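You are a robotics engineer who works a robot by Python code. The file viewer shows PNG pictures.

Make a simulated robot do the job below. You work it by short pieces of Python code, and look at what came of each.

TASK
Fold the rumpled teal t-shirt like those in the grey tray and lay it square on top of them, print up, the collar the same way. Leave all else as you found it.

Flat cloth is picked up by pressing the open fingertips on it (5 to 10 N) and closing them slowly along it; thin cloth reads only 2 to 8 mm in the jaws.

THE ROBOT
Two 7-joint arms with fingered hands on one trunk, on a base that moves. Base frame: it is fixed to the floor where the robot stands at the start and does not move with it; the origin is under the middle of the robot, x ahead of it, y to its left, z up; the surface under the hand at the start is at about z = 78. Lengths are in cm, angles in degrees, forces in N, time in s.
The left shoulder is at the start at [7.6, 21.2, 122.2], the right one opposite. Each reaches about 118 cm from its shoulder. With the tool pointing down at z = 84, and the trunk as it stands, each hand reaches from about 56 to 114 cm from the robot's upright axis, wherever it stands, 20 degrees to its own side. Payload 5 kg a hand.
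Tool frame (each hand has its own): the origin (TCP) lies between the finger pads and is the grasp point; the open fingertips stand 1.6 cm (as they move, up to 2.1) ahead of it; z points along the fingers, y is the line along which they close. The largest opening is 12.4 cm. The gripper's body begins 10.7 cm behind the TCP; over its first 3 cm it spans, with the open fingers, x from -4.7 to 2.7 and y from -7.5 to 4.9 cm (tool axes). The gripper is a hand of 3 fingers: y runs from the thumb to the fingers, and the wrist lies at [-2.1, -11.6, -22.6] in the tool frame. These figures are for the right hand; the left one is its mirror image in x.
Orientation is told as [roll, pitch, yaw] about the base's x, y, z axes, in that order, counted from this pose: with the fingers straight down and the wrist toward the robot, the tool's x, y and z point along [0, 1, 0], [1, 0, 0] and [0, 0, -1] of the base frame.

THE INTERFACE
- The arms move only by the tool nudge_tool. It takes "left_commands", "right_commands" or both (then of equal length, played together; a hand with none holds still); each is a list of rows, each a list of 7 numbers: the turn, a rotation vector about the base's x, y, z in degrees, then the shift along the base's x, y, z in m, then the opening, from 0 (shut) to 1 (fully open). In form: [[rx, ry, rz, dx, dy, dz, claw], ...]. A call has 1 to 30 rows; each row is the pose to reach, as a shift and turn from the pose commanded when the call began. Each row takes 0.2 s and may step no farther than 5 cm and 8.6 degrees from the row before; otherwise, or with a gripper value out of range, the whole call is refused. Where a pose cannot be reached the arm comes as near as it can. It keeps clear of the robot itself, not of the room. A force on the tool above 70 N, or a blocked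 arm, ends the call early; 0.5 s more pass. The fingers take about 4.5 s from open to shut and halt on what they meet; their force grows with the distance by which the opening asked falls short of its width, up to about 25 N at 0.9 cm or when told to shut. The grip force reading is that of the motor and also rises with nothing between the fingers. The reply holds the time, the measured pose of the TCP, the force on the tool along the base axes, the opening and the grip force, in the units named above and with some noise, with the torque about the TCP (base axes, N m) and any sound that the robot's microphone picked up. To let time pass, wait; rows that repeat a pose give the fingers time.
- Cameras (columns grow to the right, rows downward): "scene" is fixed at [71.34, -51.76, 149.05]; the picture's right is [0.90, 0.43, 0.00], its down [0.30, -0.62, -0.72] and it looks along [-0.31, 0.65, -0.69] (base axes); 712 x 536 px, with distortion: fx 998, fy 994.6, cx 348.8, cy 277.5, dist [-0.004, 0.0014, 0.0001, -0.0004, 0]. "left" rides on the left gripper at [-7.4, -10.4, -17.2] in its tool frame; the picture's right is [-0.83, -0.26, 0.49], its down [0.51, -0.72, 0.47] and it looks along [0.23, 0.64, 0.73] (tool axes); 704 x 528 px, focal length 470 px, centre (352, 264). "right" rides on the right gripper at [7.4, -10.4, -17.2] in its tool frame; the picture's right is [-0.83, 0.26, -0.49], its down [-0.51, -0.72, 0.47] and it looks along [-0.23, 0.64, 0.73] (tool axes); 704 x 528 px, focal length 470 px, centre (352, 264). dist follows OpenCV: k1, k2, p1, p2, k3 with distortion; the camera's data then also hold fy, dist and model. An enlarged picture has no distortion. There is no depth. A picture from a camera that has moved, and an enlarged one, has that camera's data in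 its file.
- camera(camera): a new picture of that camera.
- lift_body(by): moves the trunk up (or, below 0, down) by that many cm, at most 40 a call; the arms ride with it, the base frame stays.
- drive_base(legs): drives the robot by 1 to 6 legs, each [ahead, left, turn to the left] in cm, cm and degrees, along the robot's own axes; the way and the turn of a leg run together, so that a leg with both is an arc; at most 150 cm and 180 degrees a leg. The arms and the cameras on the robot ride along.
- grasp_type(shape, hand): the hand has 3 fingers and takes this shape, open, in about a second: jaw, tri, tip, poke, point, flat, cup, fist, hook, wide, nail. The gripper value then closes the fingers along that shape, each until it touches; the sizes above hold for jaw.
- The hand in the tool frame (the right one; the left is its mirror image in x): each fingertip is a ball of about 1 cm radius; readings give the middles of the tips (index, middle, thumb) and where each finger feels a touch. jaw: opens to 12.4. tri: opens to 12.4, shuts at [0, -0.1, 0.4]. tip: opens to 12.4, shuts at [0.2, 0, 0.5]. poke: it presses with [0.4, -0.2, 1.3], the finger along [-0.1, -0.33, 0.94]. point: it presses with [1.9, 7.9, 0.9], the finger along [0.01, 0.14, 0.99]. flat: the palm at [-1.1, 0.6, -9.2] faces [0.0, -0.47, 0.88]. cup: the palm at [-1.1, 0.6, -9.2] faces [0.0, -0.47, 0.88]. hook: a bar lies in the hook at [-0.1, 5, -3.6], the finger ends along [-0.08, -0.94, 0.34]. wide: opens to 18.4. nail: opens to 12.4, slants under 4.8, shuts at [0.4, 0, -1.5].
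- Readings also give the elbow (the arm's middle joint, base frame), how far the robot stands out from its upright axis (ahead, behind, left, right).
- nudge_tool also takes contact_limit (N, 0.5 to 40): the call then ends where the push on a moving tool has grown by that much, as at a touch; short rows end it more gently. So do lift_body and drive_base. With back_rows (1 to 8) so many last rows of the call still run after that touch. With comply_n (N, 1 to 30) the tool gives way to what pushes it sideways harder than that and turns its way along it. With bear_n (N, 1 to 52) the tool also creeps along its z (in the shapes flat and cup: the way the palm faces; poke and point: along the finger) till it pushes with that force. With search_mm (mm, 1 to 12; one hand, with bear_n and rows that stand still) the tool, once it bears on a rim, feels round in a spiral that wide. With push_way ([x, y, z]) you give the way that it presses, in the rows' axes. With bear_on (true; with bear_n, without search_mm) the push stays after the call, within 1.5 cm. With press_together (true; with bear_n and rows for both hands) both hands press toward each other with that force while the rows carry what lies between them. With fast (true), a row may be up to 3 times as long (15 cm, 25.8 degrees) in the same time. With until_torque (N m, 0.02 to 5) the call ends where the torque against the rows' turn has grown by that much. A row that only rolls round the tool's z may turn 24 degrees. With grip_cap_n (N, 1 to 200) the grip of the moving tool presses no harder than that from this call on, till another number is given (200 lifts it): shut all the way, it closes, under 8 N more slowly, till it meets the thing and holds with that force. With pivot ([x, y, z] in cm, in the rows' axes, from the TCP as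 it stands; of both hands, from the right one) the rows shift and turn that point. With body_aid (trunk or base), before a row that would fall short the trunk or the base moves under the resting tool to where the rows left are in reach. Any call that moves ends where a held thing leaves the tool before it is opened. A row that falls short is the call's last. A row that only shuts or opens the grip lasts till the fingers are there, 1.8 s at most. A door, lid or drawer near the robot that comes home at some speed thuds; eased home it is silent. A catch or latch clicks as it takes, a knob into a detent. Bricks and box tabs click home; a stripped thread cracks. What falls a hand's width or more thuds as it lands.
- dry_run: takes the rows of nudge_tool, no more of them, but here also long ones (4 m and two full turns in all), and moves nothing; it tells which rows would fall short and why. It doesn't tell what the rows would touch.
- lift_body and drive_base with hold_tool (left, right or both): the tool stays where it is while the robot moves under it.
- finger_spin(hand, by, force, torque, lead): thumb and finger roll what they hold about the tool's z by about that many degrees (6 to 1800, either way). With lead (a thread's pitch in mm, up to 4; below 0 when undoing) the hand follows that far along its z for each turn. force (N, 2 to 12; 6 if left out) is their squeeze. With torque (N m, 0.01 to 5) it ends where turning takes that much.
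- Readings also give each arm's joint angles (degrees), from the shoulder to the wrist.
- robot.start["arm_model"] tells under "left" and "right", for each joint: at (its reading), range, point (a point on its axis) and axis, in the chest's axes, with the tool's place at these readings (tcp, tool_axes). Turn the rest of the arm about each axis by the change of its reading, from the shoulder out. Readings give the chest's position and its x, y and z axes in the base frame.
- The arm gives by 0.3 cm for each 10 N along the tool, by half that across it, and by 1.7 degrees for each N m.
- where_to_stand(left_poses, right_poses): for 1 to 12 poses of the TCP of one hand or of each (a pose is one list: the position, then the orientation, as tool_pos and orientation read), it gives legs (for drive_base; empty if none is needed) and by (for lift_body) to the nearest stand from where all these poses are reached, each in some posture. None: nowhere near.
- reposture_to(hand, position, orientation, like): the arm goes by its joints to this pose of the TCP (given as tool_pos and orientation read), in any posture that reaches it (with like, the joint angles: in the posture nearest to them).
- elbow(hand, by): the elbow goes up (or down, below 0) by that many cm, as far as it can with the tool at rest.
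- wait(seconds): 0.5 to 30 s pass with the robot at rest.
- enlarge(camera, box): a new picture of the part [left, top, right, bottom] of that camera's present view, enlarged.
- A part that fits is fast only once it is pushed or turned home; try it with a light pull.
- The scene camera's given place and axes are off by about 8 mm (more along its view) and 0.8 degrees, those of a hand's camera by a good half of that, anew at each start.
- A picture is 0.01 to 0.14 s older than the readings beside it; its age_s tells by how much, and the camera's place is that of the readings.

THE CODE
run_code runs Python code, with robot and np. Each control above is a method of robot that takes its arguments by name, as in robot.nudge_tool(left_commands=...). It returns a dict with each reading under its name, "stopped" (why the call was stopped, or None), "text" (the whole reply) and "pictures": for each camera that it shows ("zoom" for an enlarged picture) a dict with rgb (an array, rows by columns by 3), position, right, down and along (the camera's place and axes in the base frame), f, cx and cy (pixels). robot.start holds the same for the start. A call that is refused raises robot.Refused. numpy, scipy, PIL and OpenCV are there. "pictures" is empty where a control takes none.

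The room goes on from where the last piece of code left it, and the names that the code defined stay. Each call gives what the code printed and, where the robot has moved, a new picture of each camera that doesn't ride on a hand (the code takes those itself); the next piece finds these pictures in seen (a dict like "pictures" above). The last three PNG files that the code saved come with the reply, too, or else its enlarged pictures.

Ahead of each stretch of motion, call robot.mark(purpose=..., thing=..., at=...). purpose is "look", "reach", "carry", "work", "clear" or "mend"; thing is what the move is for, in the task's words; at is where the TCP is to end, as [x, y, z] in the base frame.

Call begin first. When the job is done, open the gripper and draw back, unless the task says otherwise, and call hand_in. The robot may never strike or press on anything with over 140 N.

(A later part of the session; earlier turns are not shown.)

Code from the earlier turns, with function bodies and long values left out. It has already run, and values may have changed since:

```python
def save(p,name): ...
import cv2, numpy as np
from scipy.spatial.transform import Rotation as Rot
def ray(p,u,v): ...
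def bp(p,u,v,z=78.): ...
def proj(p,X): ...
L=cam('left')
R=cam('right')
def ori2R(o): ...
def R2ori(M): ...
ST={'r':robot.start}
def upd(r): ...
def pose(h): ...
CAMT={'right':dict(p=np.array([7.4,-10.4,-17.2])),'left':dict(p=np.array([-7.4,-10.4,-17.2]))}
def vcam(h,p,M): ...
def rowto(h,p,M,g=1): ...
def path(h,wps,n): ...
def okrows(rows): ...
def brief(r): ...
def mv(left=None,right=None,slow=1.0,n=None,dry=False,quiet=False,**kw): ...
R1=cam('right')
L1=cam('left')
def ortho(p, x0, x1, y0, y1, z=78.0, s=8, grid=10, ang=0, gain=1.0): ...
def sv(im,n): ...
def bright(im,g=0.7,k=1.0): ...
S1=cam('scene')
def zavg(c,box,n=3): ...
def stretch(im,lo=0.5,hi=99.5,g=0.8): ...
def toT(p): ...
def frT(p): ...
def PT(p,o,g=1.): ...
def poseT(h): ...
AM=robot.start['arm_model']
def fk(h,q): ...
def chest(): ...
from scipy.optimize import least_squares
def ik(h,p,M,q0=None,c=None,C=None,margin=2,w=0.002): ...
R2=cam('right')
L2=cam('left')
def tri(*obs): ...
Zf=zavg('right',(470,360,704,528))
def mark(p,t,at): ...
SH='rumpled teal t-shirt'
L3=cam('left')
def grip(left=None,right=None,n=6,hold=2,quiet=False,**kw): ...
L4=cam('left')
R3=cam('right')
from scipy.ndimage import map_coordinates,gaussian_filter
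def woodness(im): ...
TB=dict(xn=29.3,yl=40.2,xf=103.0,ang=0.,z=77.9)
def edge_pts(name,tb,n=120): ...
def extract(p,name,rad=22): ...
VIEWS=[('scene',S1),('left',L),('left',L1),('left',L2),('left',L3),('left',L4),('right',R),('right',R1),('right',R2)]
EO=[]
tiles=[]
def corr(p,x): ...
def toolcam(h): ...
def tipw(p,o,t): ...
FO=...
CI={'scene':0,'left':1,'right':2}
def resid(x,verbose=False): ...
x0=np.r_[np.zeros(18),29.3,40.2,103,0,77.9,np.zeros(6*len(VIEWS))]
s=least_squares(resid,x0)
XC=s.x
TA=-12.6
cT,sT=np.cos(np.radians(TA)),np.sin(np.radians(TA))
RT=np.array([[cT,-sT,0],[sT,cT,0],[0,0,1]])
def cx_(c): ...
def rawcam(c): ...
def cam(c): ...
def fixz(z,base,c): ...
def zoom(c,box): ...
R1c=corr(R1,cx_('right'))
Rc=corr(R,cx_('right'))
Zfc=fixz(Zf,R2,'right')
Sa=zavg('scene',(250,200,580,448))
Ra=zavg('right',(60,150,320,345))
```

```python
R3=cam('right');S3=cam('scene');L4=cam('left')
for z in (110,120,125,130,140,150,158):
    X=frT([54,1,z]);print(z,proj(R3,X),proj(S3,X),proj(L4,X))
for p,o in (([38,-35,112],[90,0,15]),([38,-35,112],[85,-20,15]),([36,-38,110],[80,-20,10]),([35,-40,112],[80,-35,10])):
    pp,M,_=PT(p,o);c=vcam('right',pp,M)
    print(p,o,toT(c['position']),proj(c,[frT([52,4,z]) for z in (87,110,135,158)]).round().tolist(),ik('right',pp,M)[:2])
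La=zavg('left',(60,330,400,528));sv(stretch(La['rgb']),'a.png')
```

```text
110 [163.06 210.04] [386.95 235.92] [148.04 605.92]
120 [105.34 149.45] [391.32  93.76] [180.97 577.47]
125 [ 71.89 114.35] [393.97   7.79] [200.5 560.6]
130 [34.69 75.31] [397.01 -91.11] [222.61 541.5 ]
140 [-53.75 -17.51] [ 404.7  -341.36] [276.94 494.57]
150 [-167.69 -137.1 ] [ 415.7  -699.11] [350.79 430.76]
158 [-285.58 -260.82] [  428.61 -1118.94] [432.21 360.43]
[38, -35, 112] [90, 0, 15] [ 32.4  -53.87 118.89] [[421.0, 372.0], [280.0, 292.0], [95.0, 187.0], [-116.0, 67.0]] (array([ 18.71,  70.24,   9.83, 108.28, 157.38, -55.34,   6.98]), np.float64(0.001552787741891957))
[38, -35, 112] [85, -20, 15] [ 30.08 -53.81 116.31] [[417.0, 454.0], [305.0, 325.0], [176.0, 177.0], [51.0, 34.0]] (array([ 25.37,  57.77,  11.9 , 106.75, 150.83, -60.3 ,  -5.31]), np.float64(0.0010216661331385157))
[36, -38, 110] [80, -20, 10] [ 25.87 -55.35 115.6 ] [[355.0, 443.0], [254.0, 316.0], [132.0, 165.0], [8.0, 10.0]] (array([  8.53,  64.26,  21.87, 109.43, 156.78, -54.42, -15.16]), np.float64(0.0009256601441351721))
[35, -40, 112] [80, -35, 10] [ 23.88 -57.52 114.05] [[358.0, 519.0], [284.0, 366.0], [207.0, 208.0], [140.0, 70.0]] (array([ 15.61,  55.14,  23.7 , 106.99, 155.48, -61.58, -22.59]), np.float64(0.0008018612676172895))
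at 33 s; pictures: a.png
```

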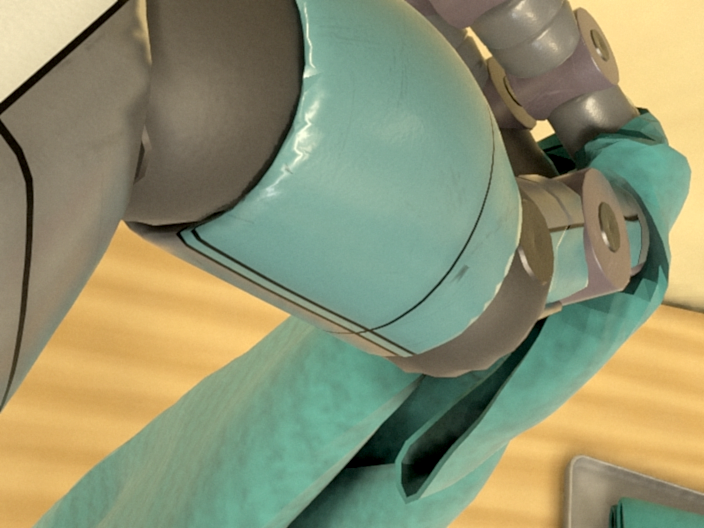

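```python
print(poseT('left'))
Lg=PT([60,2,168],[-65,0,42],0)
Rg=PT([45,-13,100],[90,0,-52],0.7)
for h,g in(('left',Lg),('right',Rg),('right',PT([60,-2.6,99.5],[90,0,-52]))):
    q,e,pts=ik(h,g[0],g[1]);print(h,q.round(),round(e,2),toT(pts[3]),toT(pts[5]))
print(proj(S3,frT([60,-2.6,97])))
mv(left=Lg,right=Rg,dry=True)
```

```text
(array([ 52.15,   7.12, 157.75]), array([-64.9,   0.3,   8.7]))
left [146.  28. -58.  86.  57. -90. 118.] 0.0 [ 28.09  40.2  144.35] [ 37.11  10.11 175.59]
right [-64. 130.  49. 138. 147.  94.  26.] 0.0 [ 20.75 -56.74 118.94] [ 20.1  -17.77  97.87]
right [-64. 145.  59. 118. 160.  85.  27.] 0.81 [ 29.28 -46.74 119.12] [35.07 -8.27 97.89]
[422.67 456.01]
12 every row is in reach
left fingertips at the last pose, as now bent (base frame): [[60.5, -11.2, 168.5], [59.7, -10.4, 166.4], [58.3, -11.8, 168.0]]
right fingertips at the last pose, as now bent (base frame): [[44.5, -28.7, 100.9], [44.6, -28.8, 98.4], [38.1, -15.9, 100.0]]
at 33 s; pictures: scene
```

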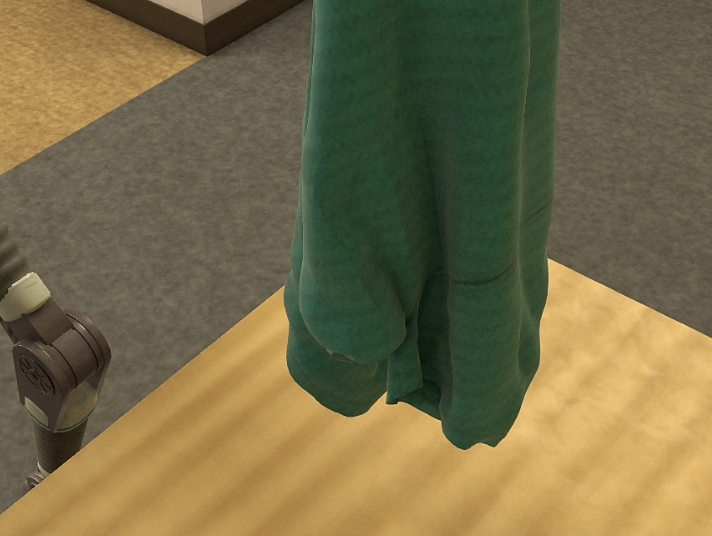

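```python
def iks(h,g,n=12,seed=0):
    rs=np.random.RandomState(seed);lo,hi=np.array(AM[h]['range']).T;out=[]
    for i in range(n):
        q0=lo+(hi-lo)*(0.2+0.6*rs.rand(7))
        q,e,pts=ik(h,g[0],g[1],q0)
        if e<0.1: out.append((round(float(np.min(np.minimum(q-lo,hi-q)))),q.round().tolist(),toT(pts[3]).round().tolist()))
    return sorted(out,reverse=True)
def sim(h,wps,n=15):
    p0,M0=pose(h);q=np.array(ST['r'][h+'_joint angles'],float)
    for i,row in enumerate(path(h,wps,n)):
        q,e,pts=ik(h,p0+np.array(row[3:6])*100,Rot.from_rotvec(row[:3],degrees=True).as_matrix()@M0,q,w=0.01)
        if i%3==2 or i==n-1: print(i,q.round(),round(e,1),toT(pts[3]).round())
for o in ([90,0,-52],[90,0,-35]):
    print(o)
    for s_ in iks('right',PT([60,-2.6,99.5],o),8): print(s_)
sim('right',[PT([45,-13,100],[90,0,-40]),PT([60,-2.6,99.5],[90,0,-40])])
```

```text
[90, 0, -52]
(27, [44.0, 16.0, -33.0, 117.0, -35.0, -48.0, 139.0], [4.0, -33.0, 79.0])
(20, [60.0, 32.0, -54.0, 117.0, 144.0, 62.0, -18.0], [12.0, -44.0, 88.0])
(10, [33.0, -13.0, -10.0, 117.0, -17.0, -33.0, 93.0], [-4.0, -10.0, 76.0])
(2, [95.0, 39.0, -96.0, 117.0, -28.0, -79.0, -170.0], [24.0, -49.0, 106.0])
(2, [95.0, 39.0, -96.0, 117.0, -28.0, -79.0, -170.0], [24.0, -49.0, 106.0])
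(2, [31.0, -21.0, -5.0, 117.0, -8.0, -31.0, 76.0], [-5.0, -4.0, 78.0])
(2, [31.0, -21.0, -5.0, 117.0, -8.0, -31.0, 76.0], [-5.0, -4.0, 78.0])
[90, 0, -35]
(28, [45.0, 24.0, -30.0, 116.0, -10.0, -33.0, 127.0], [5.0, -39.0, 81.0])
(28, [38.0, 6.0, -14.0, 116.0, 11.0, -33.0, 90.0], [0.0, -26.0, 76.0])
(17, [83.0, 46.0, -81.0, 116.0, 147.0, 49.0, 6.0], [18.0, -54.0, 103.0])
(5, [36.0, -18.0, 3.0, 116.0, 29.0, -43.0, 49.0], [-1.0, -7.0, 78.0])
(2, [88.0, 47.0, -87.0, 116.0, -33.0, -52.0, -170.0], [19.0, -54.0, 105.0])
(2, [36.0, -1.0, -9.0, 116.0, -162.0, 35.0, -105.0], [-1.0, -20.0, 76.0])
(2, [36.0, -1.0, -9.0, 116.0, -162.0, 35.0, -105.0], [-1.0, -20.0, 76.0])
(2, [36.0, -21.0, 5.0, 116.0, 30.0, -44.0, 45.0], [-1.0, -4.0, 79.0])
2 [-26.  76.  56. 116. 142. -48.   7.] 0.0 [-18. -68. 116.]
5 [-19.  79.  27. 134. 139.   2.  10.] 0.0 [-16. -68. 115.]
8 [-54. 120.  39. 137. 136.  71.  32.] 0.0 [ 15. -62. 123.]
11 [-59. 138.  50. 125. 149.  76.  33.] 0.0 [ 26. -52. 122.]
14 [-59. 143.  53. 116. 153.  73.  34.] 0.0 [ 28. -48. 122.]
at 33 s; pictures: none, as the robot has not moved
```

```python
og=[82,0,-32]
Mg=ori2R(og);pre=np.array([59,-3,100])-15*Mg[:,2]
Rg=PT(pre,og)
qn=np.array([55,35,-35,122,15,-40,95.])
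q,e,pts=ik('right',Rg[0],Rg[1],qn);print(pre,q,e,toT(pts[3]))
q2,e,pts=ik('right',*PT([59,-3,100],og)[:2],q);print(q2,e,toT(pts[3]))
mark('work',SH,[60,2,168])
r=mv(left=PT([60,2,168],[-65,0,42],0),n=12)
mark('reach',SH,pre)
r=upd(robot.reposture_to(hand='right',position=[float(x) for x in Rg[0]],orientation=[float(x) for x in R2ori(Rg[1])],like=[float(x) for x in q]));brief(r)
R4=cam('right');save(R4,'right.png')
```

```text
[ 51.13 -15.6  102.09] [ 33.2   38.43 -12.89 130.07  18.95 -36.86 107.89] 0.00031236141901073544 [ -4.88 -50.27  85.03]
[ 44.5   21.26 -23.99 118.86   7.74 -41.04 104.55] 0.0002737212167541977 [  4.39 -37.33  80.17]
t 35.7 stopped None
  left [58.94, -11.2, 167.95] [-64.7, 0.1, 29.3] F [1.0, 0.0, -0.9] w 0.41 gf 25.5 q [147.2, 28.0, -59.3, 85.9, 58.5, -89.5, 118.3] el [35.79, 33.32, 144.7]
  right [25.03, -52.54, 114.97] [60.1, 0.1, 1.1] F [-0.7, 0.8, 0.3] w 12.38 gf 0.1 q [-23.1, 80.9, 59.6, 103.8, 145.3, -65.1, 3.6] el [-28.99, -63.9, 117.9]
   left joints allow a turn about the tool's z of: [90.0, -80.0] | trunk travel left (down, up): [-41.7, 14.7] | robot x, y, heading: [-17.58, 4.26, -13.4] | chest position: [-12.0, 2.84, 123.09]
t 41.0 stopped None
  left [58.95, -11.2, 167.98] [-64.7, 0.1, 29.3] F [0.8, 0.0, -0.7] w 0.41 gf 24.1 q [147.2, 28.0, -59.3, 85.8, 58.5, -89.4, 118.3] el [35.79, 33.32, 144.7]
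  right [46.51, -26.39, 102.07] [81.9, -0.2, -44.6] F [-2.0, 0.1, -0.9] w 12.38 gf 0.0 q [53.9, 62.6, -44.1, 130.4, -11.0, -35.1, 157.7] el [-12.81, -61.31, 101.4]
   trunk travel left (down, up): [-41.7, 14.7] | robot x, y, heading: [-17.58, 4.26, -13.4] | chest position: [-12.01, 2.85, 123.13]
at 41 s; pictures: scene, right.png
```

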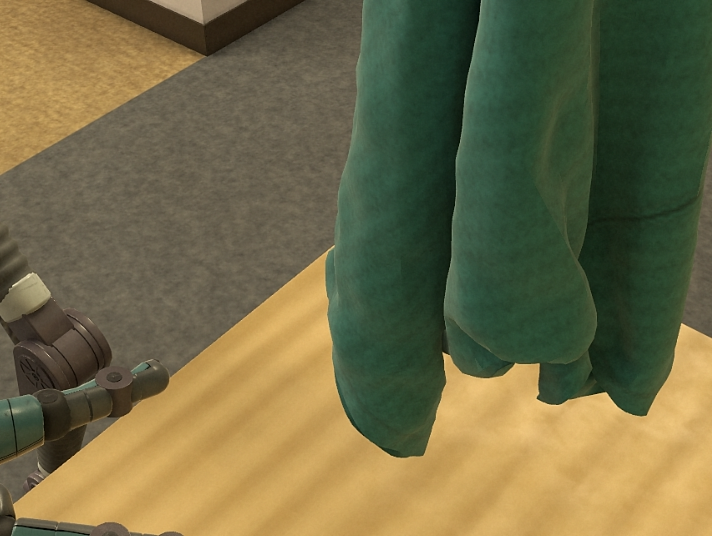

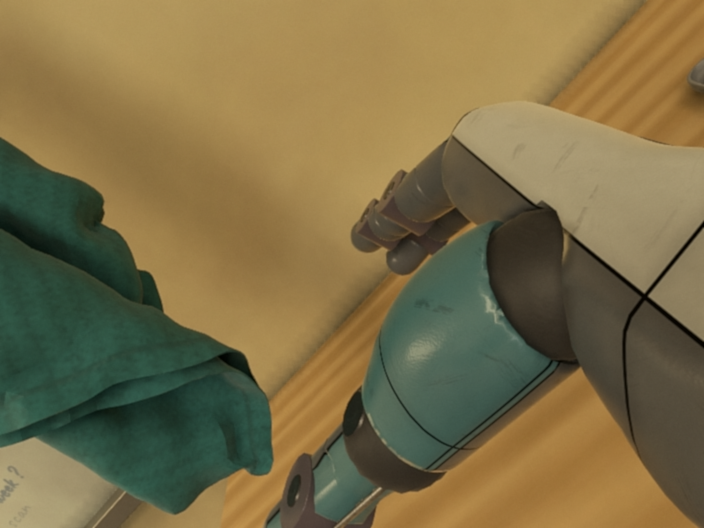

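```python
r=upd(robot.wait(seconds=1.5))
Ra=zavg('right',(60,300,340,510),1);sv(stretch(Ra['rgb']),'a.png')
Sa=zavg('scene',(300,290,540,470),1);sv(stretch(Sa['rgb']),'b.png')
R4=cam('right');sv(bright(R4['rgb']),'c.png')
```

```text
at 43 s; pictures: scene, a.png, b.png, c.png
```

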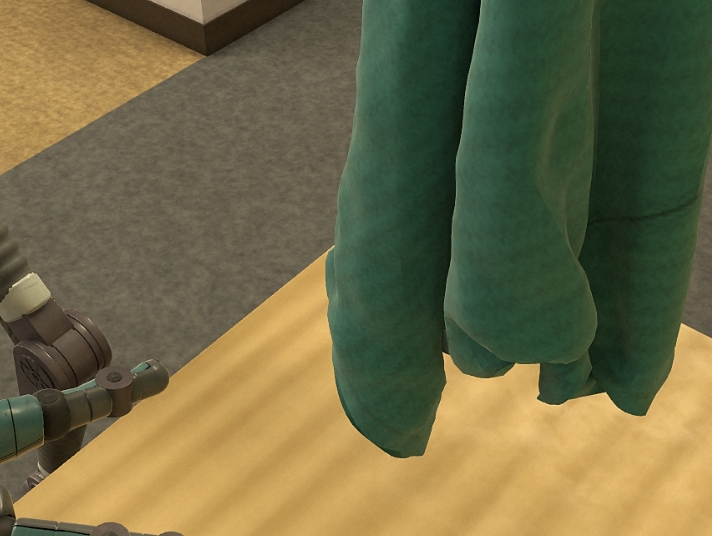

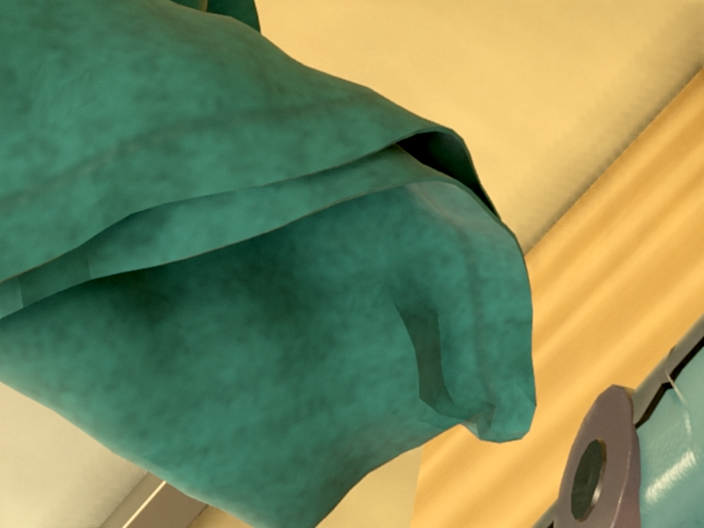

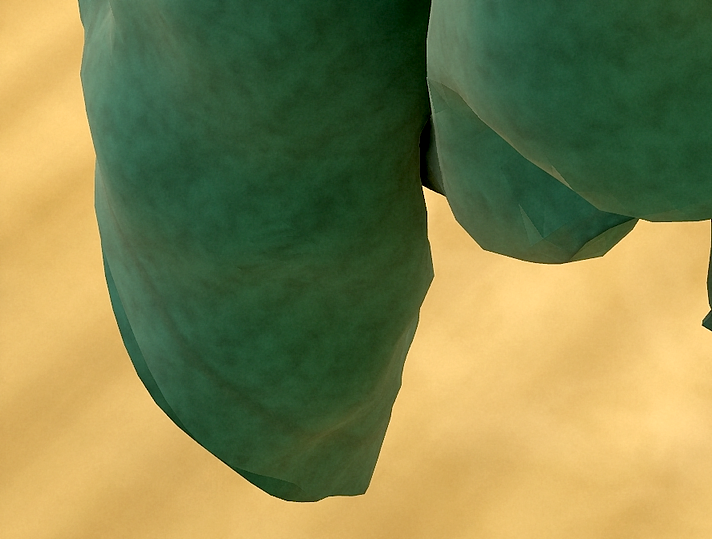

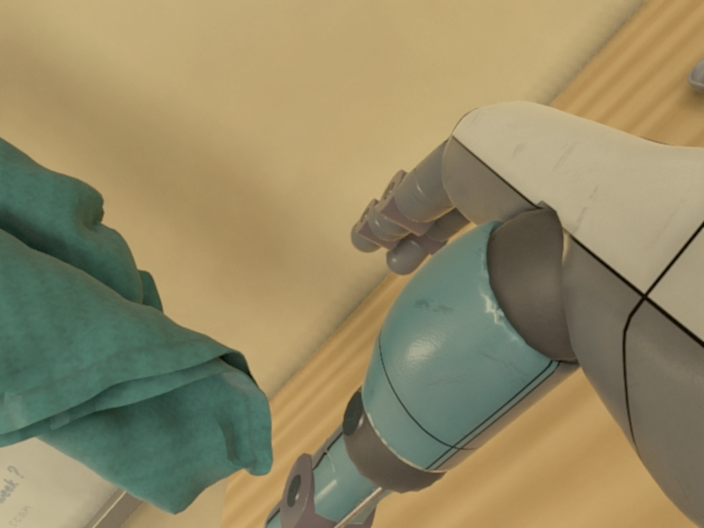

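```python
def epi(src,pts,dst,d0=15,d1=60,step=2,im=None):
    im=(stretch(dst['rgb']) if im is None else im).copy();cols=[(255,0,0),(255,255,0),(0,100,255),(255,0,255),(255,255,255),(0,255,255)]
    for k,(u,v) in enumerate(pts):
        ds=np.arange(d0,d1,step);X=src['position']+np.outer(ds,ray(src,u,v));uv=proj(dst,X)
        for d,q in zip(ds,uv):
            if abs(q).max()<3000:
                cv2.circle(im,(int(q[0]),int(q[1])),2,cols[k%6],-1)
                cv2.putText(im,'%g'%d,(int(q[0])+3,int(q[1])-3),0,0.35,cols[k%6],1)
    return im
def along(p,u,v,d): return toT(p['position']+d*ray(p,u,v))
sv(epi(Ra,[(515,438),(440,128),(520,255),(130,213),(320,525)],Sa,24,50),'a.png')
for d in (32,34,36,38,40): print(d,along(Ra,515,438,d),along(Ra,440,128,d),along(Ra,520,255,d))
```

```text
32 [55.59 -3.83 98.1 ] [ 60.37  -7.08 103.31] [ 58.57  -6.26 100.01]
34 [56.94 -2.6  97.28] [ 62.01  -6.05 102.82] [60.1  -5.18 99.3 ]
36 [58.28 -1.36 96.46] [ 63.65  -5.03 102.32] [61.63 -4.1  98.6 ]
38 [59.62 -0.13 95.63] [ 65.29  -4.   101.82] [63.16 -3.02 97.9 ]
40 [60.96  1.1  94.81] [ 66.93  -2.97 101.32] [64.68 -1.94 97.19]
at 43 s; pictures: a.png
```

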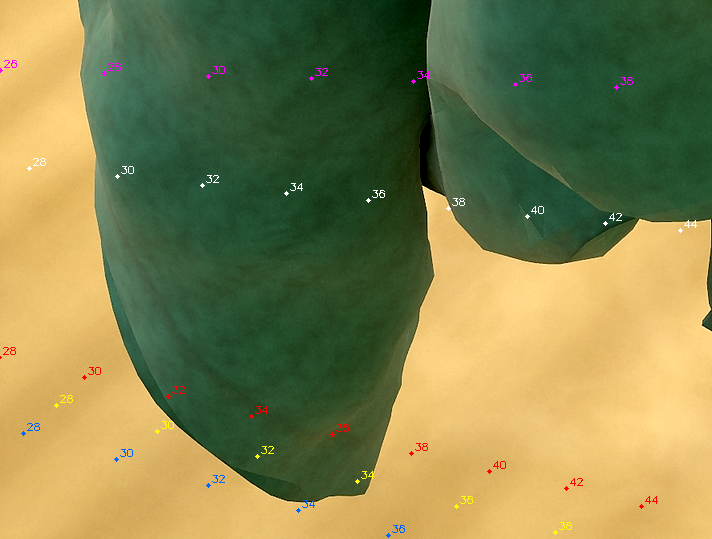

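```python
og=[85,0,25]
Mg=ori2R(og);pre=np.array([57.5,-2,98.3])-12*Mg[:,2]
print(pre)
w=[PT([56,-17,100],[84,0,-5],0.8),PT(pre,og,0.55)]
sim('right',w+[PT([57.5,-2,98.3],og)],12)
r=mv(right=w,dry=True)
```

```text
[ 62.55 -12.83  99.35]
2 [ 60.  65. -49. 120.  -6. -12. 157.] 0.0 [  2. -64. 104.]
5 [ 84.  58. -70.  94. -12.  27. 167.] 0.0 [ 12. -60. 107.]
8 [ 91.  45. -74.  76. -15.  49. 169.] 0.0 [ 21. -53. 106.]
11 [ 90.  44. -76.  86. -17.  38. 170.] 0.0 [ 21. -53. 105.]
10 every row is in reach
right fingertips at the last pose, as now bent (base frame): [[65.1, -24.2, 100.2], [65.2, -24.2, 97.7], [51.2, -27.5, 99.4]]
at 43 s; pictures: scene
```

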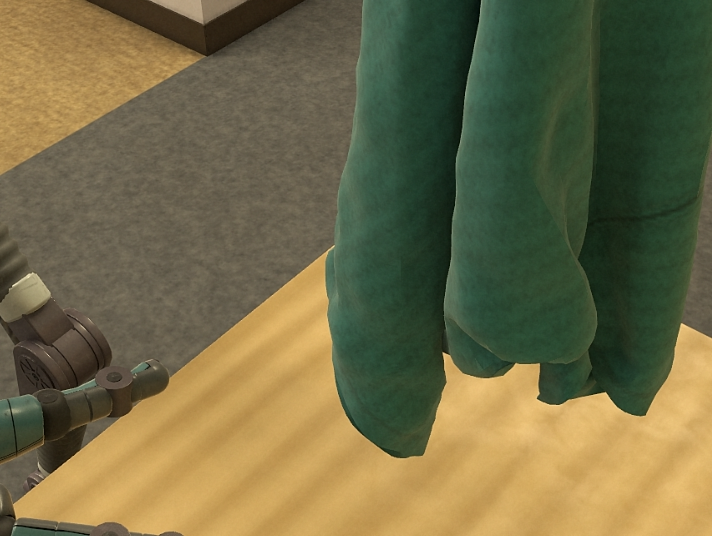

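```python
for rm,re in((55,65),(50,55)):
    og=[re,0,25]
    Mg=ori2R(og);pre=np.array([57.5,-2,98.3])-12*Mg[:,2]
    print(rm,re,pre)
    w=[PT([56,-17,103],[rm,0,-5],0.8),PT(pre,og,0.55)]
    sim('right',w+[PT([57.5,-2,98.3],og)],18)
```

```text
55 65 [ 62.1  -11.86 103.37]
2 [ 61.  67. -49. 128.  -2. -30. 151.] 0.0 [  2. -64. 105.]
5 [ 92.  71. -75. 121.  39. -20. 114.] 0.0 [  6. -65. 115.]
8 [100.  64. -77. 107. 100. -26.  48.] 0.0 [ 11. -63. 115.]
11 [ 92.  50. -63.  86. 128. -47.  12.] 0.0 [ 19. -56. 109.]
14 [ 90.  45. -64.  88. 127. -45.  12.] 0.0 [ 21. -53. 106.]
17 [ 89.  45. -66.  92. 124. -40.  14.] 0.0 [ 21. -53. 105.]
50 55 [ 61.65 -10.91 105.18]
2 [ 61.  67. -49. 129.  -2. -30. 151.] 0.0 [  2. -64. 105.]
5 [ 89.  71. -72. 122.  38. -23. 113.] 0.0 [  5. -65. 114.]
8 [103.  65. -78. 111.  86. -30.  61.] 0.0 [ 11. -63. 116.]
11 [ 98.  51. -66.  91. 117. -47.  20.] 0.0 [ 19. -57. 112.]
14 [ 96.  46. -68.  91. 116. -45.  19.] 0.0 [ 21. -54. 110.]
17 [ 94.  45. -70.  95. 113. -40.  21.] 0.0 [ 22. -53. 108.]
at 43 s; pictures: none, as the robot has not moved
```

```python
og=[60,0,25]
Mg=ori2R(og);pre=np.array([57.5,-2,98.3])-12*Mg[:,2]
mark('reach',SH,pre)
r=mv(right=[PT([56,-17,103],[52,0,-5],0.8),PT(pre,og,0.55)],n=14)
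R5=cam('right');save(R5,'right.png')
print(proj(R5,frT([57.5,-2,97])))
```

```text
t 46.4 stopped None
  left [58.94, -11.2, 168.0] [-64.7, 0.1, 29.3] F [1.2, 0.2, -1.2] w 0.41 gf 25.0 q [147.3, 28.0, -59.2, 85.7, 58.5, -89.5, 118.3] el [35.79, 33.21, 144.7]
  right [57.83, -24.61, 104.3] [60.0, 0.3, 12.3] F [-1.2, 0.6, 0.7] w 7.06 gf 0.3 q [96.3, 48.1, -65.9, 84.7, 127.6, -50.6, 11.0] el [8.2, -58.3, 110.4]
   right joints allow a turn about the tool's z of: [150.0, -100.0] | trunk travel left (down, up): [-41.7, 14.7] | robot x, y, heading: [-17.58, 4.25, -13.4] | chest position: [-12.0, 2.84, 123.05]
[267.33 425.8 ]
at 47 s; pictures: scene, right.png
```

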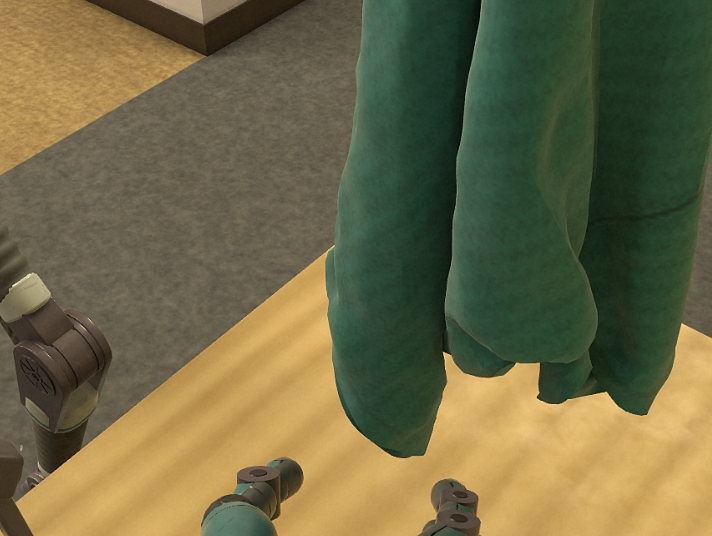

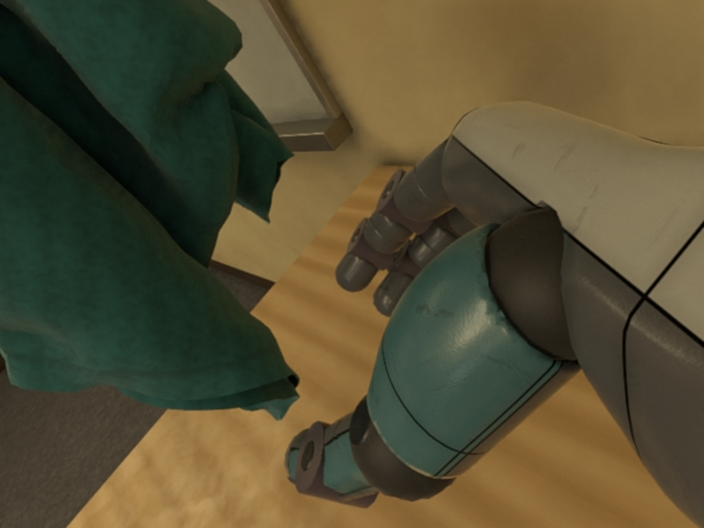

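```python
Rb=zavg('right',(190,320,340,432),1);sv(epi(Ra,[(520,436),(440,128),(520,255)],Rb,28,42,1),'a.png')
print(tri((Ra,520,436),(R5,279,419)),tri((Ra,520,255),(R5,298,398)),tri((Ra,440,128),(R5,297,378)))
```

```text
(array([58.27, -1.6 , 96.33]), [0.11, 0.11]) (array([59.66, -5.46, 99.53]), [0.04, 0.04]) (array([ 59.94,  -7.71, 103.15]), [0.45, 0.45])
at 47 s; pictures: a.png
```

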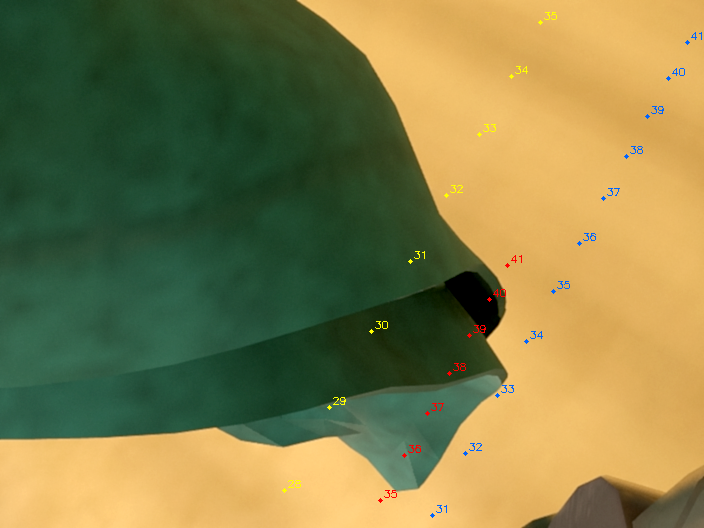

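```python
g=np.array([58.4,-1.9,99.0])
mark('reach',SH,g)
r=mv(right=[PT(g-6*Mg[:,2]+[0,0,-1],og,0.55),PT(g,og,0.45)],n=7,quiet=True)
R6=cam('right');save(R6,'a.png')
r=grip(right=0,n=4,hold=2)
print(r['right_fingertips'])
save(cam('right'),'b.png')
```

```text
t 52.0 stopped None
  left [58.96, -11.19, 167.98] [-64.7, 0.1, 29.3] F [1.3, -0.2, -1.0] w 0.41 gf 25.3 q [147.1, 28.0, -59.3, 85.9, 58.5, -89.4, 118.3] el [35.78, 33.3, 144.8]
  right [56.67, -14.58, 98.97] [60.2, -0.2, 12.4] F [-1.0, 0.7, 0.5] w 1.03 gf 25.6 q [93.2, 44.6, -70.0, 91.8, 120.8, -39.7, 16.3] el [9.8, -56.39, 107.7]
   left_mean force: [0.97, -0.1, -1.04] | right_mean force: [-0.91, 0.66, 0.47] | right joints allow a turn about the tool's z of: [170.0, -120.0] | trunk travel left (down, up): [-41.7, 14.7] | robot x, y, heading: [-17.58, 4.26, -13.4] | chest position: [-12.01, 2.84, 123.17]
[[0.8, 1.39, 0.37], [-1.4, 0.85, 0.13], [0.13, -0.49, 0.01]]
at 52 s; pictures: scene, a.png, b.png
```

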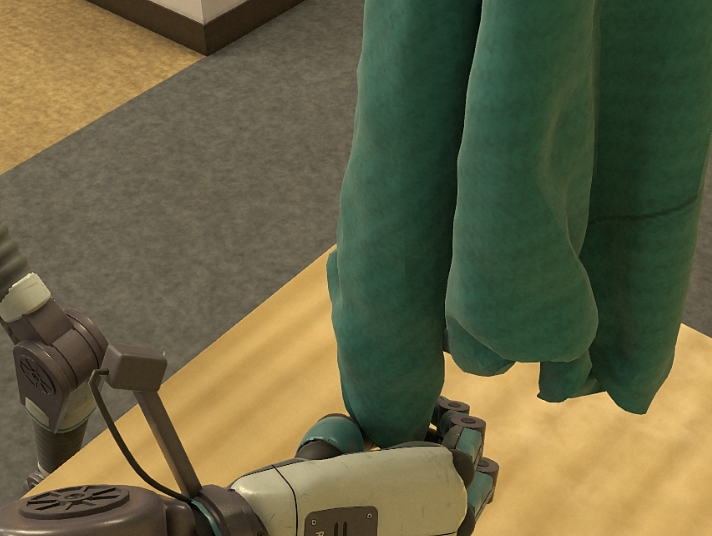

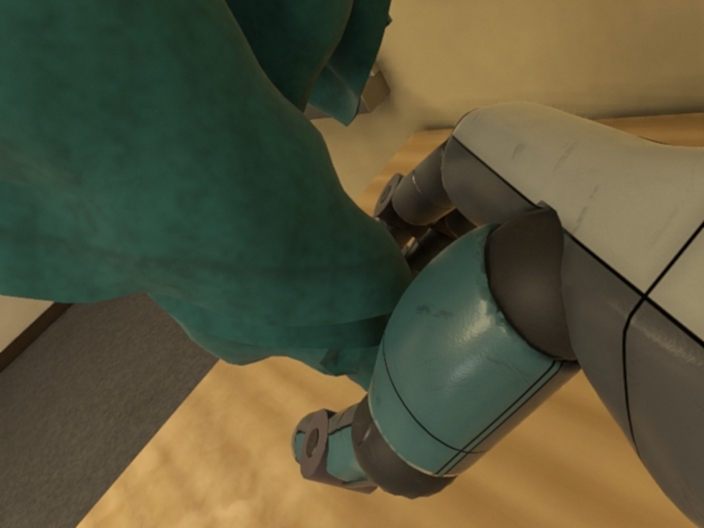

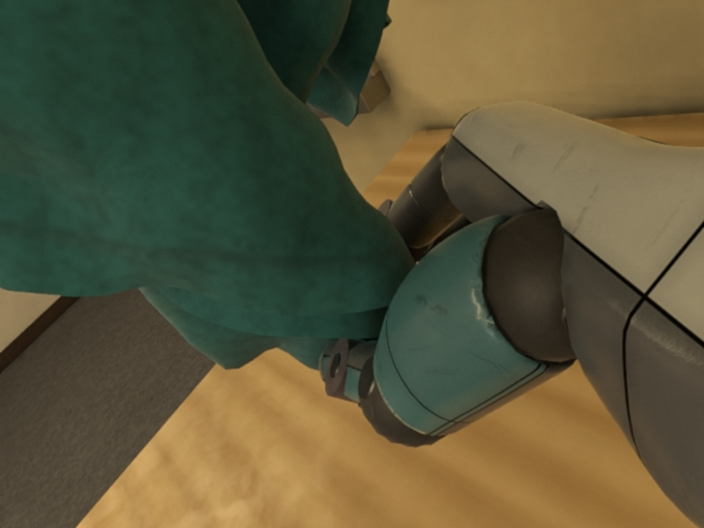

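```python
mark('work',SH,[60,-18,160])
wl=[PT([58,22,158],[-60,0,20],0),PT([54,32,128],[-60,0,5],0)]
wr=[PT([60,-22,118],[55,0,15],0),PT([60,-18,160],[50,0,0],0)]
a=np.array(path('left',wl,24))[:,3:6]*100+pose('left')[0];b=np.array(path('right',wr,24))[:,3:6]*100+pose('right')[0]
print(np.linalg.norm(a-b,axis=1).round())
r=robot.dry_run(left_commands=path('left',wl,24),right_commands=path('right',wr,24));print(r['text'])
if 'every row is in reach' in r['text']:
    r=mv(left=wl,right=wr,n=24)
    R7=cam('right');L7=cam('left');sv(bright(L7['rgb']),'a.png');sv(bright(R7['rgb']),'b.png')
```

```text
[69. 68. 67. 66. 65. 64. 63. 62. 61. 60. 58. 56. 54. 53. 52. 51. 51. 52. 54. 56. 57. 59. 59. 60.]
every row is in reach
left fingertips at the last pose, as now bent (base frame): [[60.9, 18.4, 128.6], [60.7, 19.7, 126.5], [58.8, 19.4, 128.0]]
right fingertips at the last pose, as now bent (base frame): [[56.1, -30.2, 160.4], [55.3, -31.7, 158.8], [54.0, -30.5, 160.1]]
t 57.4 stopped None
  left [59.75, 19.46, 128.02] [-60.2, -0.4, -7.2] F [1.0, -0.5, -0.1] w 0.41 gf 25.0 q [93.5, 77.7, -42.0, 106.4, 110.5, -49.5, 51.9] el [17.91, 64.92, 119.31]
  right [54.61, -30.68, 159.97] [50.0, 0.0, -12.5] F [-0.6, 1.0, -0.8] w 0.46 gf 25.0 q [146.1, 41.8, -66.7, 69.6, 107.9, -77.2, 55.5] el [9.63, -54.49, 140.89]
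   left joints allow a turn about the tool's z of: [150.0, -160.0] | right joints allow a turn about the tool's z of: [70.0, -110.0] | trunk travel left (down, up): [-41.7, 14.7] | robot x, y, heading: [-17.58, 4.26, -13.4] | chest position: [-12.01, 2.82, 123.11]
at 58 s; pictures: scene, a.png, b.png
```

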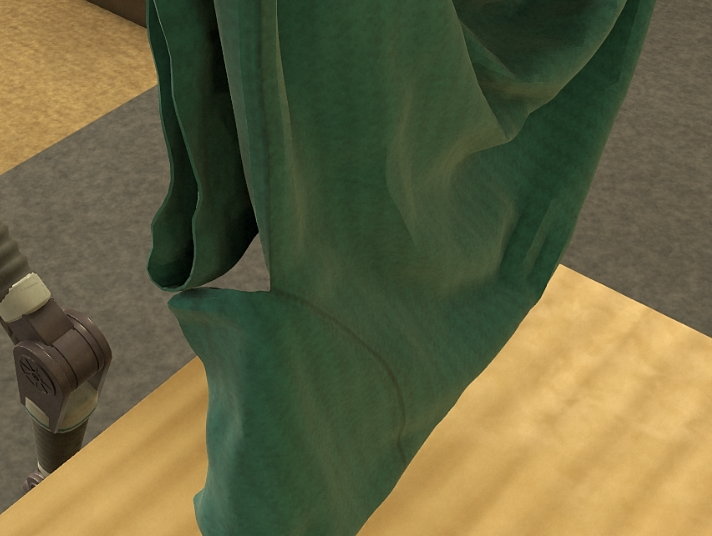

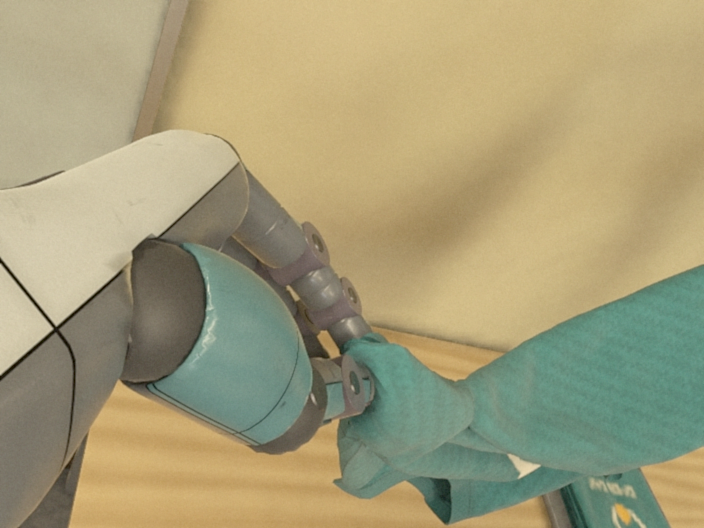

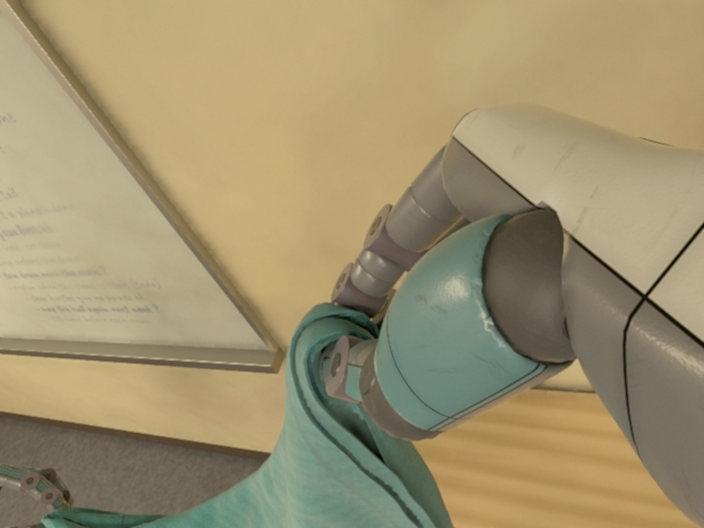

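```python
mark('clear',SH,[58,8,106])
r=mv(left=PT([60,8,106],[-55,0,5],0),right=PT([60,-14,166],[50,0,0],0),n=10,quiet=True)
r=grip(left=0.5,n=2,hold=1)
mark('reach',SH,[50,16,118])
r=mv(left=[PT([58,17,110],[-58,0,5],0.8),PT([48,16,118],[-65,0,0],0.8)],n=8)
L8=cam('left');sv(bright(L8['rgb']),'a.png')
```

```text
t 62.5 stopped None
  left [60.26, -5.29, 106.03] [-55.3, 0.2, -7.7] F [1.0, -0.2, -0.1] w 6.07 gf 0.1 q [87.7, 55.4, -57.4, 112.1, 64.3, -40.2, 81.0] el [29.31, 53.29, 108.71]
  right [55.53, -26.71, 166.02] [50.0, 0.0, -12.6] F [-0.6, 0.9, -1.0] w 0.46 gf 25.2 q [151.1, 34.6, -67.4, 61.0, 107.6, -79.7, 55.8] el [11.88, -50.0, 145.61]
   left_mean force: [0.87, -0.24, 0.02] | right_mean force: [-0.57, 0.77, -1.03] | left joints allow a turn about the tool's z of: [20.0, -160.0] | trunk travel left (down, up): [-41.7, 14.7] | robot x, y, heading: [-17.58, 4.26, -13.4] | chest position: [-12.02, 2.86, 123.18]
t 64.7 stopped None
  left [50.29, 5.17, 117.89] [-64.4, 0.1, -12.5] F [0.6, -0.4, 0.0] w 9.86 gf 0.0 q [85.8, 75.2, -48.5, 124.5, 93.5, -32.8, 69.2] el [18.92, 64.01, 116.2]
  right [55.58, -26.74, 165.98] [50.0, 0.0, -12.6] F [-0.4, 0.7, -1.1] w 0.46 gf 24.6 q [151.1, 34.6, -67.4, 61.0, 107.6, -79.7, 55.8] el [11.88, -50.0, 145.61]
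   left joints allow a turn about the tool's z of: [220.0, -150.0] | trunk travel left (down, up): [-41.7, 14.7] | robot x, y, heading: [-17.58, 4.25, -13.4] | chest position: [-11.99, 2.84, 123.2]
at 65 s; pictures: scene, a.png
```

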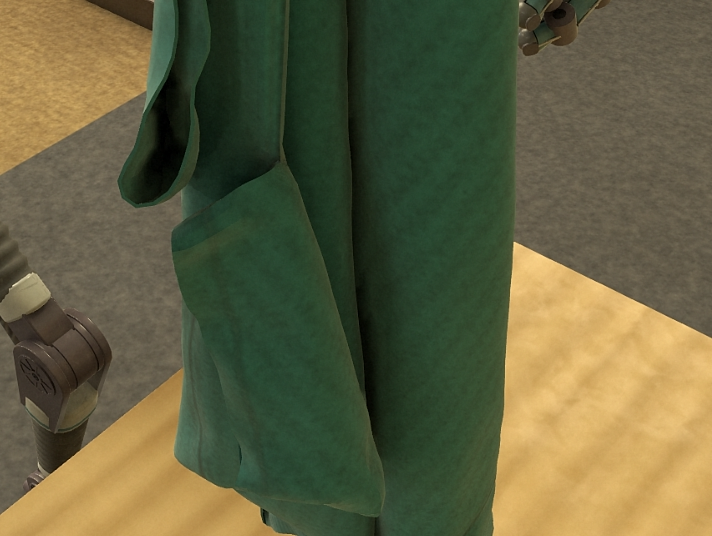

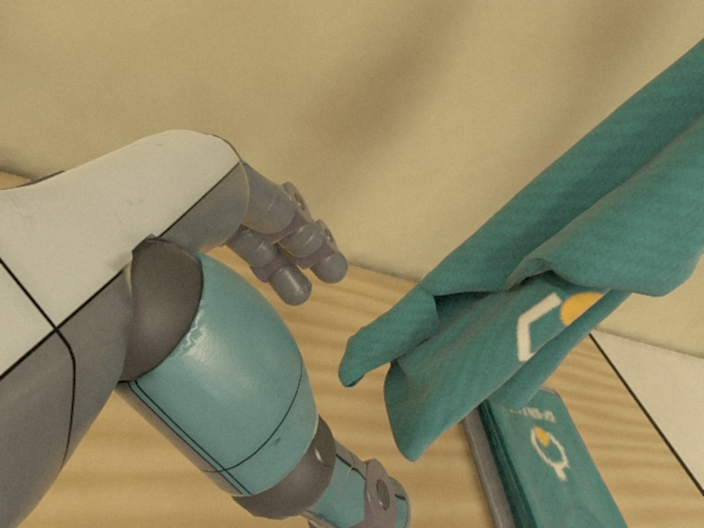

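```python
r=upd(robot.wait(seconds=1.5))
La=zavg('left',(484,180,704,345),1);Sa=zavg('scene',(40,20,320,230),1)
sv(stretch(La['rgb']),'a.png');sv(stretch(Sa['rgb']),'b.png')
L8=cam('left');S8=cam('scene');R8=cam('right');sv(bright(R8['rgb']),'c.png')
```

```text
at 68 s; pictures: scene, a.png, b.png, c.png
```

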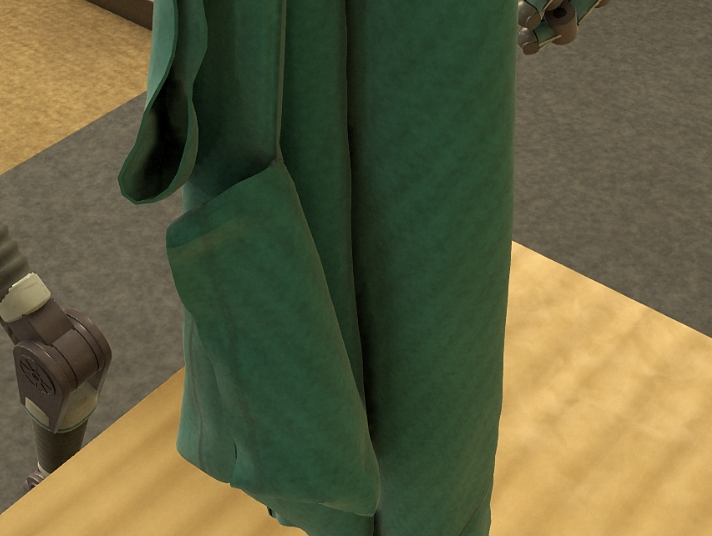

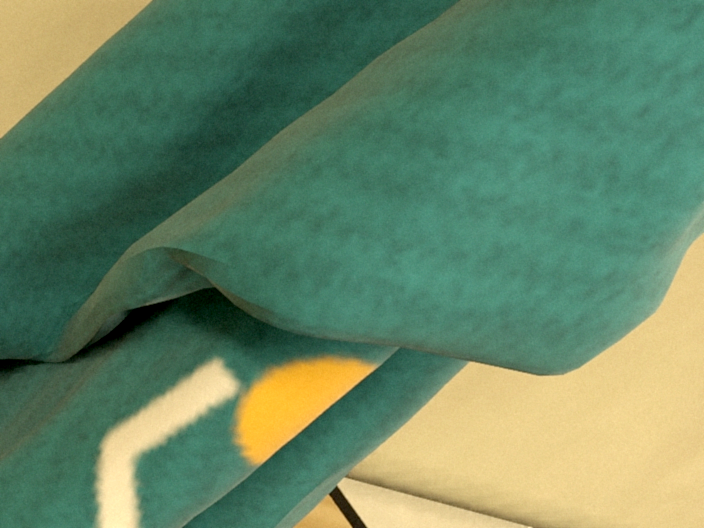

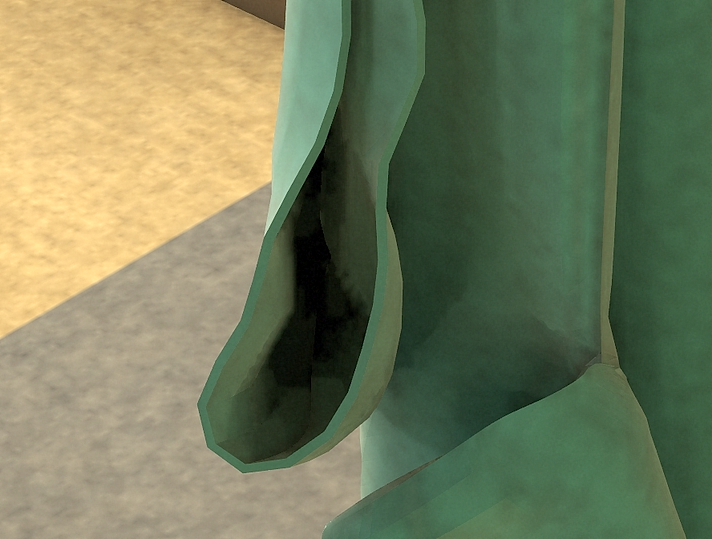

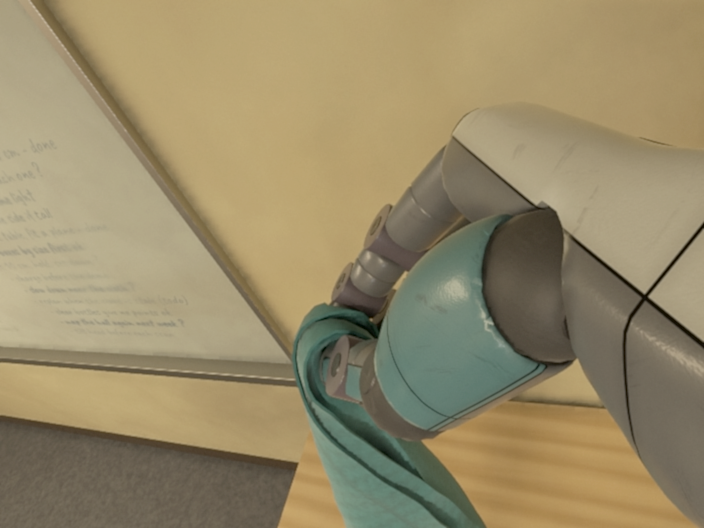

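```python
print(tri((Sa,235,468),(La,562,374)))
sv(epi(La,[(562,374),(660,305),(700,232),(400,346),(215,287)],Sa,28,56,1),'a.png')
```

```text
(array([ 54.64, -16.49, 123.73]), [0.46, 0.46])
at 68 s; pictures: a.png
```

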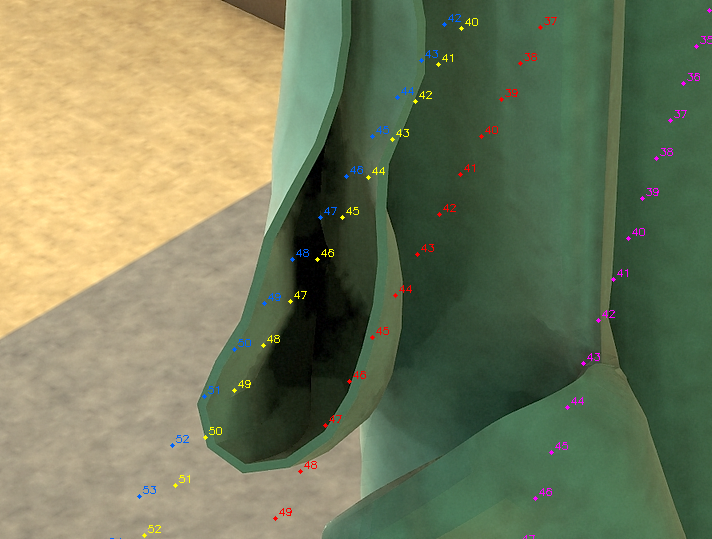

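```python
print(along(La,562,374,47.5),along(La,660,305,50),along(La,700,232,50.5))
for p,o in (([55,-8,160],[10,0,-90]),([55,-8,160],[0,0,-105]),([55,-15,160],[20,0,-90]),([52,-20,160],[0,0,-105]),([55,-20,160],[30,0,-80]),([55,-20,160],[0,-20,-90])):
    print(p,o);sim('right',[PT(p,o,0)],6)
for p,o in (([46,-6,120],[-70,0,55]),([46,-14,120],[-70,0,55]),([46,-14,120],[-60,0,45])):
    print(p,o);sim('left',[PT([38,8,122],o),PT(p,o,0)],9)
```

```text
[ 54.61 -15.35 123.69] [ 55.68 -18.06 126.13] [ 56.78 -18.38 128.02]
[55, -8, 160] [10, 0, -90]
2 [ 165.   26.  -85.   66.   90. -102.   95.] 0.0 [ 19. -39. 155.]
5 [ 168.   10. -107.   54.   94. -113.  116.] 10.9 [ 21. -27. 158.]
[55, -8, 160] [0, 0, -105]
2 [ 166.   21.  -88.   59.   92. -108.   97.] 0.0 [ 20. -36. 156.]
5 [ 168.   -8. -145.   26.  122. -113.  103.] 15.0 [ 22. -13. 156.]
[55, -15, 160] [20, 0, -90]
2 [164.  32. -84.  73.  88. -98.  98.] 0.0 [ 18. -44. 153.]
5 [ 168.   21. -100.   68.   86. -113.  123.] 8.4 [ 19. -36. 157.]
[52, -20, 160] [0, 0, -105]
2 [ 166.   27.  -87.   63.   92. -109.   95.] 0.0 [ 18. -40. 155.]
5 [ 168.   -1. -145.   25.  113. -113.   93.] 16.1 [ 22. -19. 157.]
[55, -20, 160] [30, 0, -80]
2 [162.  37. -81.  78.  86. -92.  95.] 0.0 [ 17. -48. 150.]
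5 [ 168.   30.  -94.   79.   79. -113.  121.] 2.8 [ 17. -43. 155.]
[55, -20, 160] [0, -20, -90]
2 [ 167.   27.  -89.   65.   85. -106.   85.] 0.0 [ 18. -40. 156.]
5 [ 168.   -6. -145.   26.   95. -113.   75.] 9.6 [ 22. -15. 156.]
[46, -6, 120] [-70, 0, 55]
2 [ 85.  77. -42. 142.  53. -47. 122.] 3.3 [  3.  67. 117.]
5 [ 127.   39.  -80.  142.   39. -113.  170.] 8.7 [ 29.  48. 129.]
8 [ 118.   29.  -84.  138.   20. -113.  170.] 0.8 [ 34.  40. 122.]
[46, -14, 120] [-70, 0, 55]
2 [ 86.  74. -42. 142.  51. -52. 124.] 4.4 [  5.  66. 116.]
5 [ 125.   37.  -81.  142.   34. -113.  170.] 6.8 [ 31.  46. 127.]
8 [ 118.   19.  -85.  131.   19. -113.  170.] 2.2 [ 36.  33. 122.]
[46, -14, 120] [-60, 0, 45]
2 [ 91.  73. -44. 142.  57. -57. 119.] 3.4 [  6.  66. 117.]
5 [ 115.   37.  -65.  142.   41. -111.  152.] 4.7 [ 30.  47. 121.]
8 [ 114.   20.  -76.  131.   26. -111.  156.] 0.0 [ 36.  34. 120.]
at 68 s; pictures: none, as the robot has not moved
```

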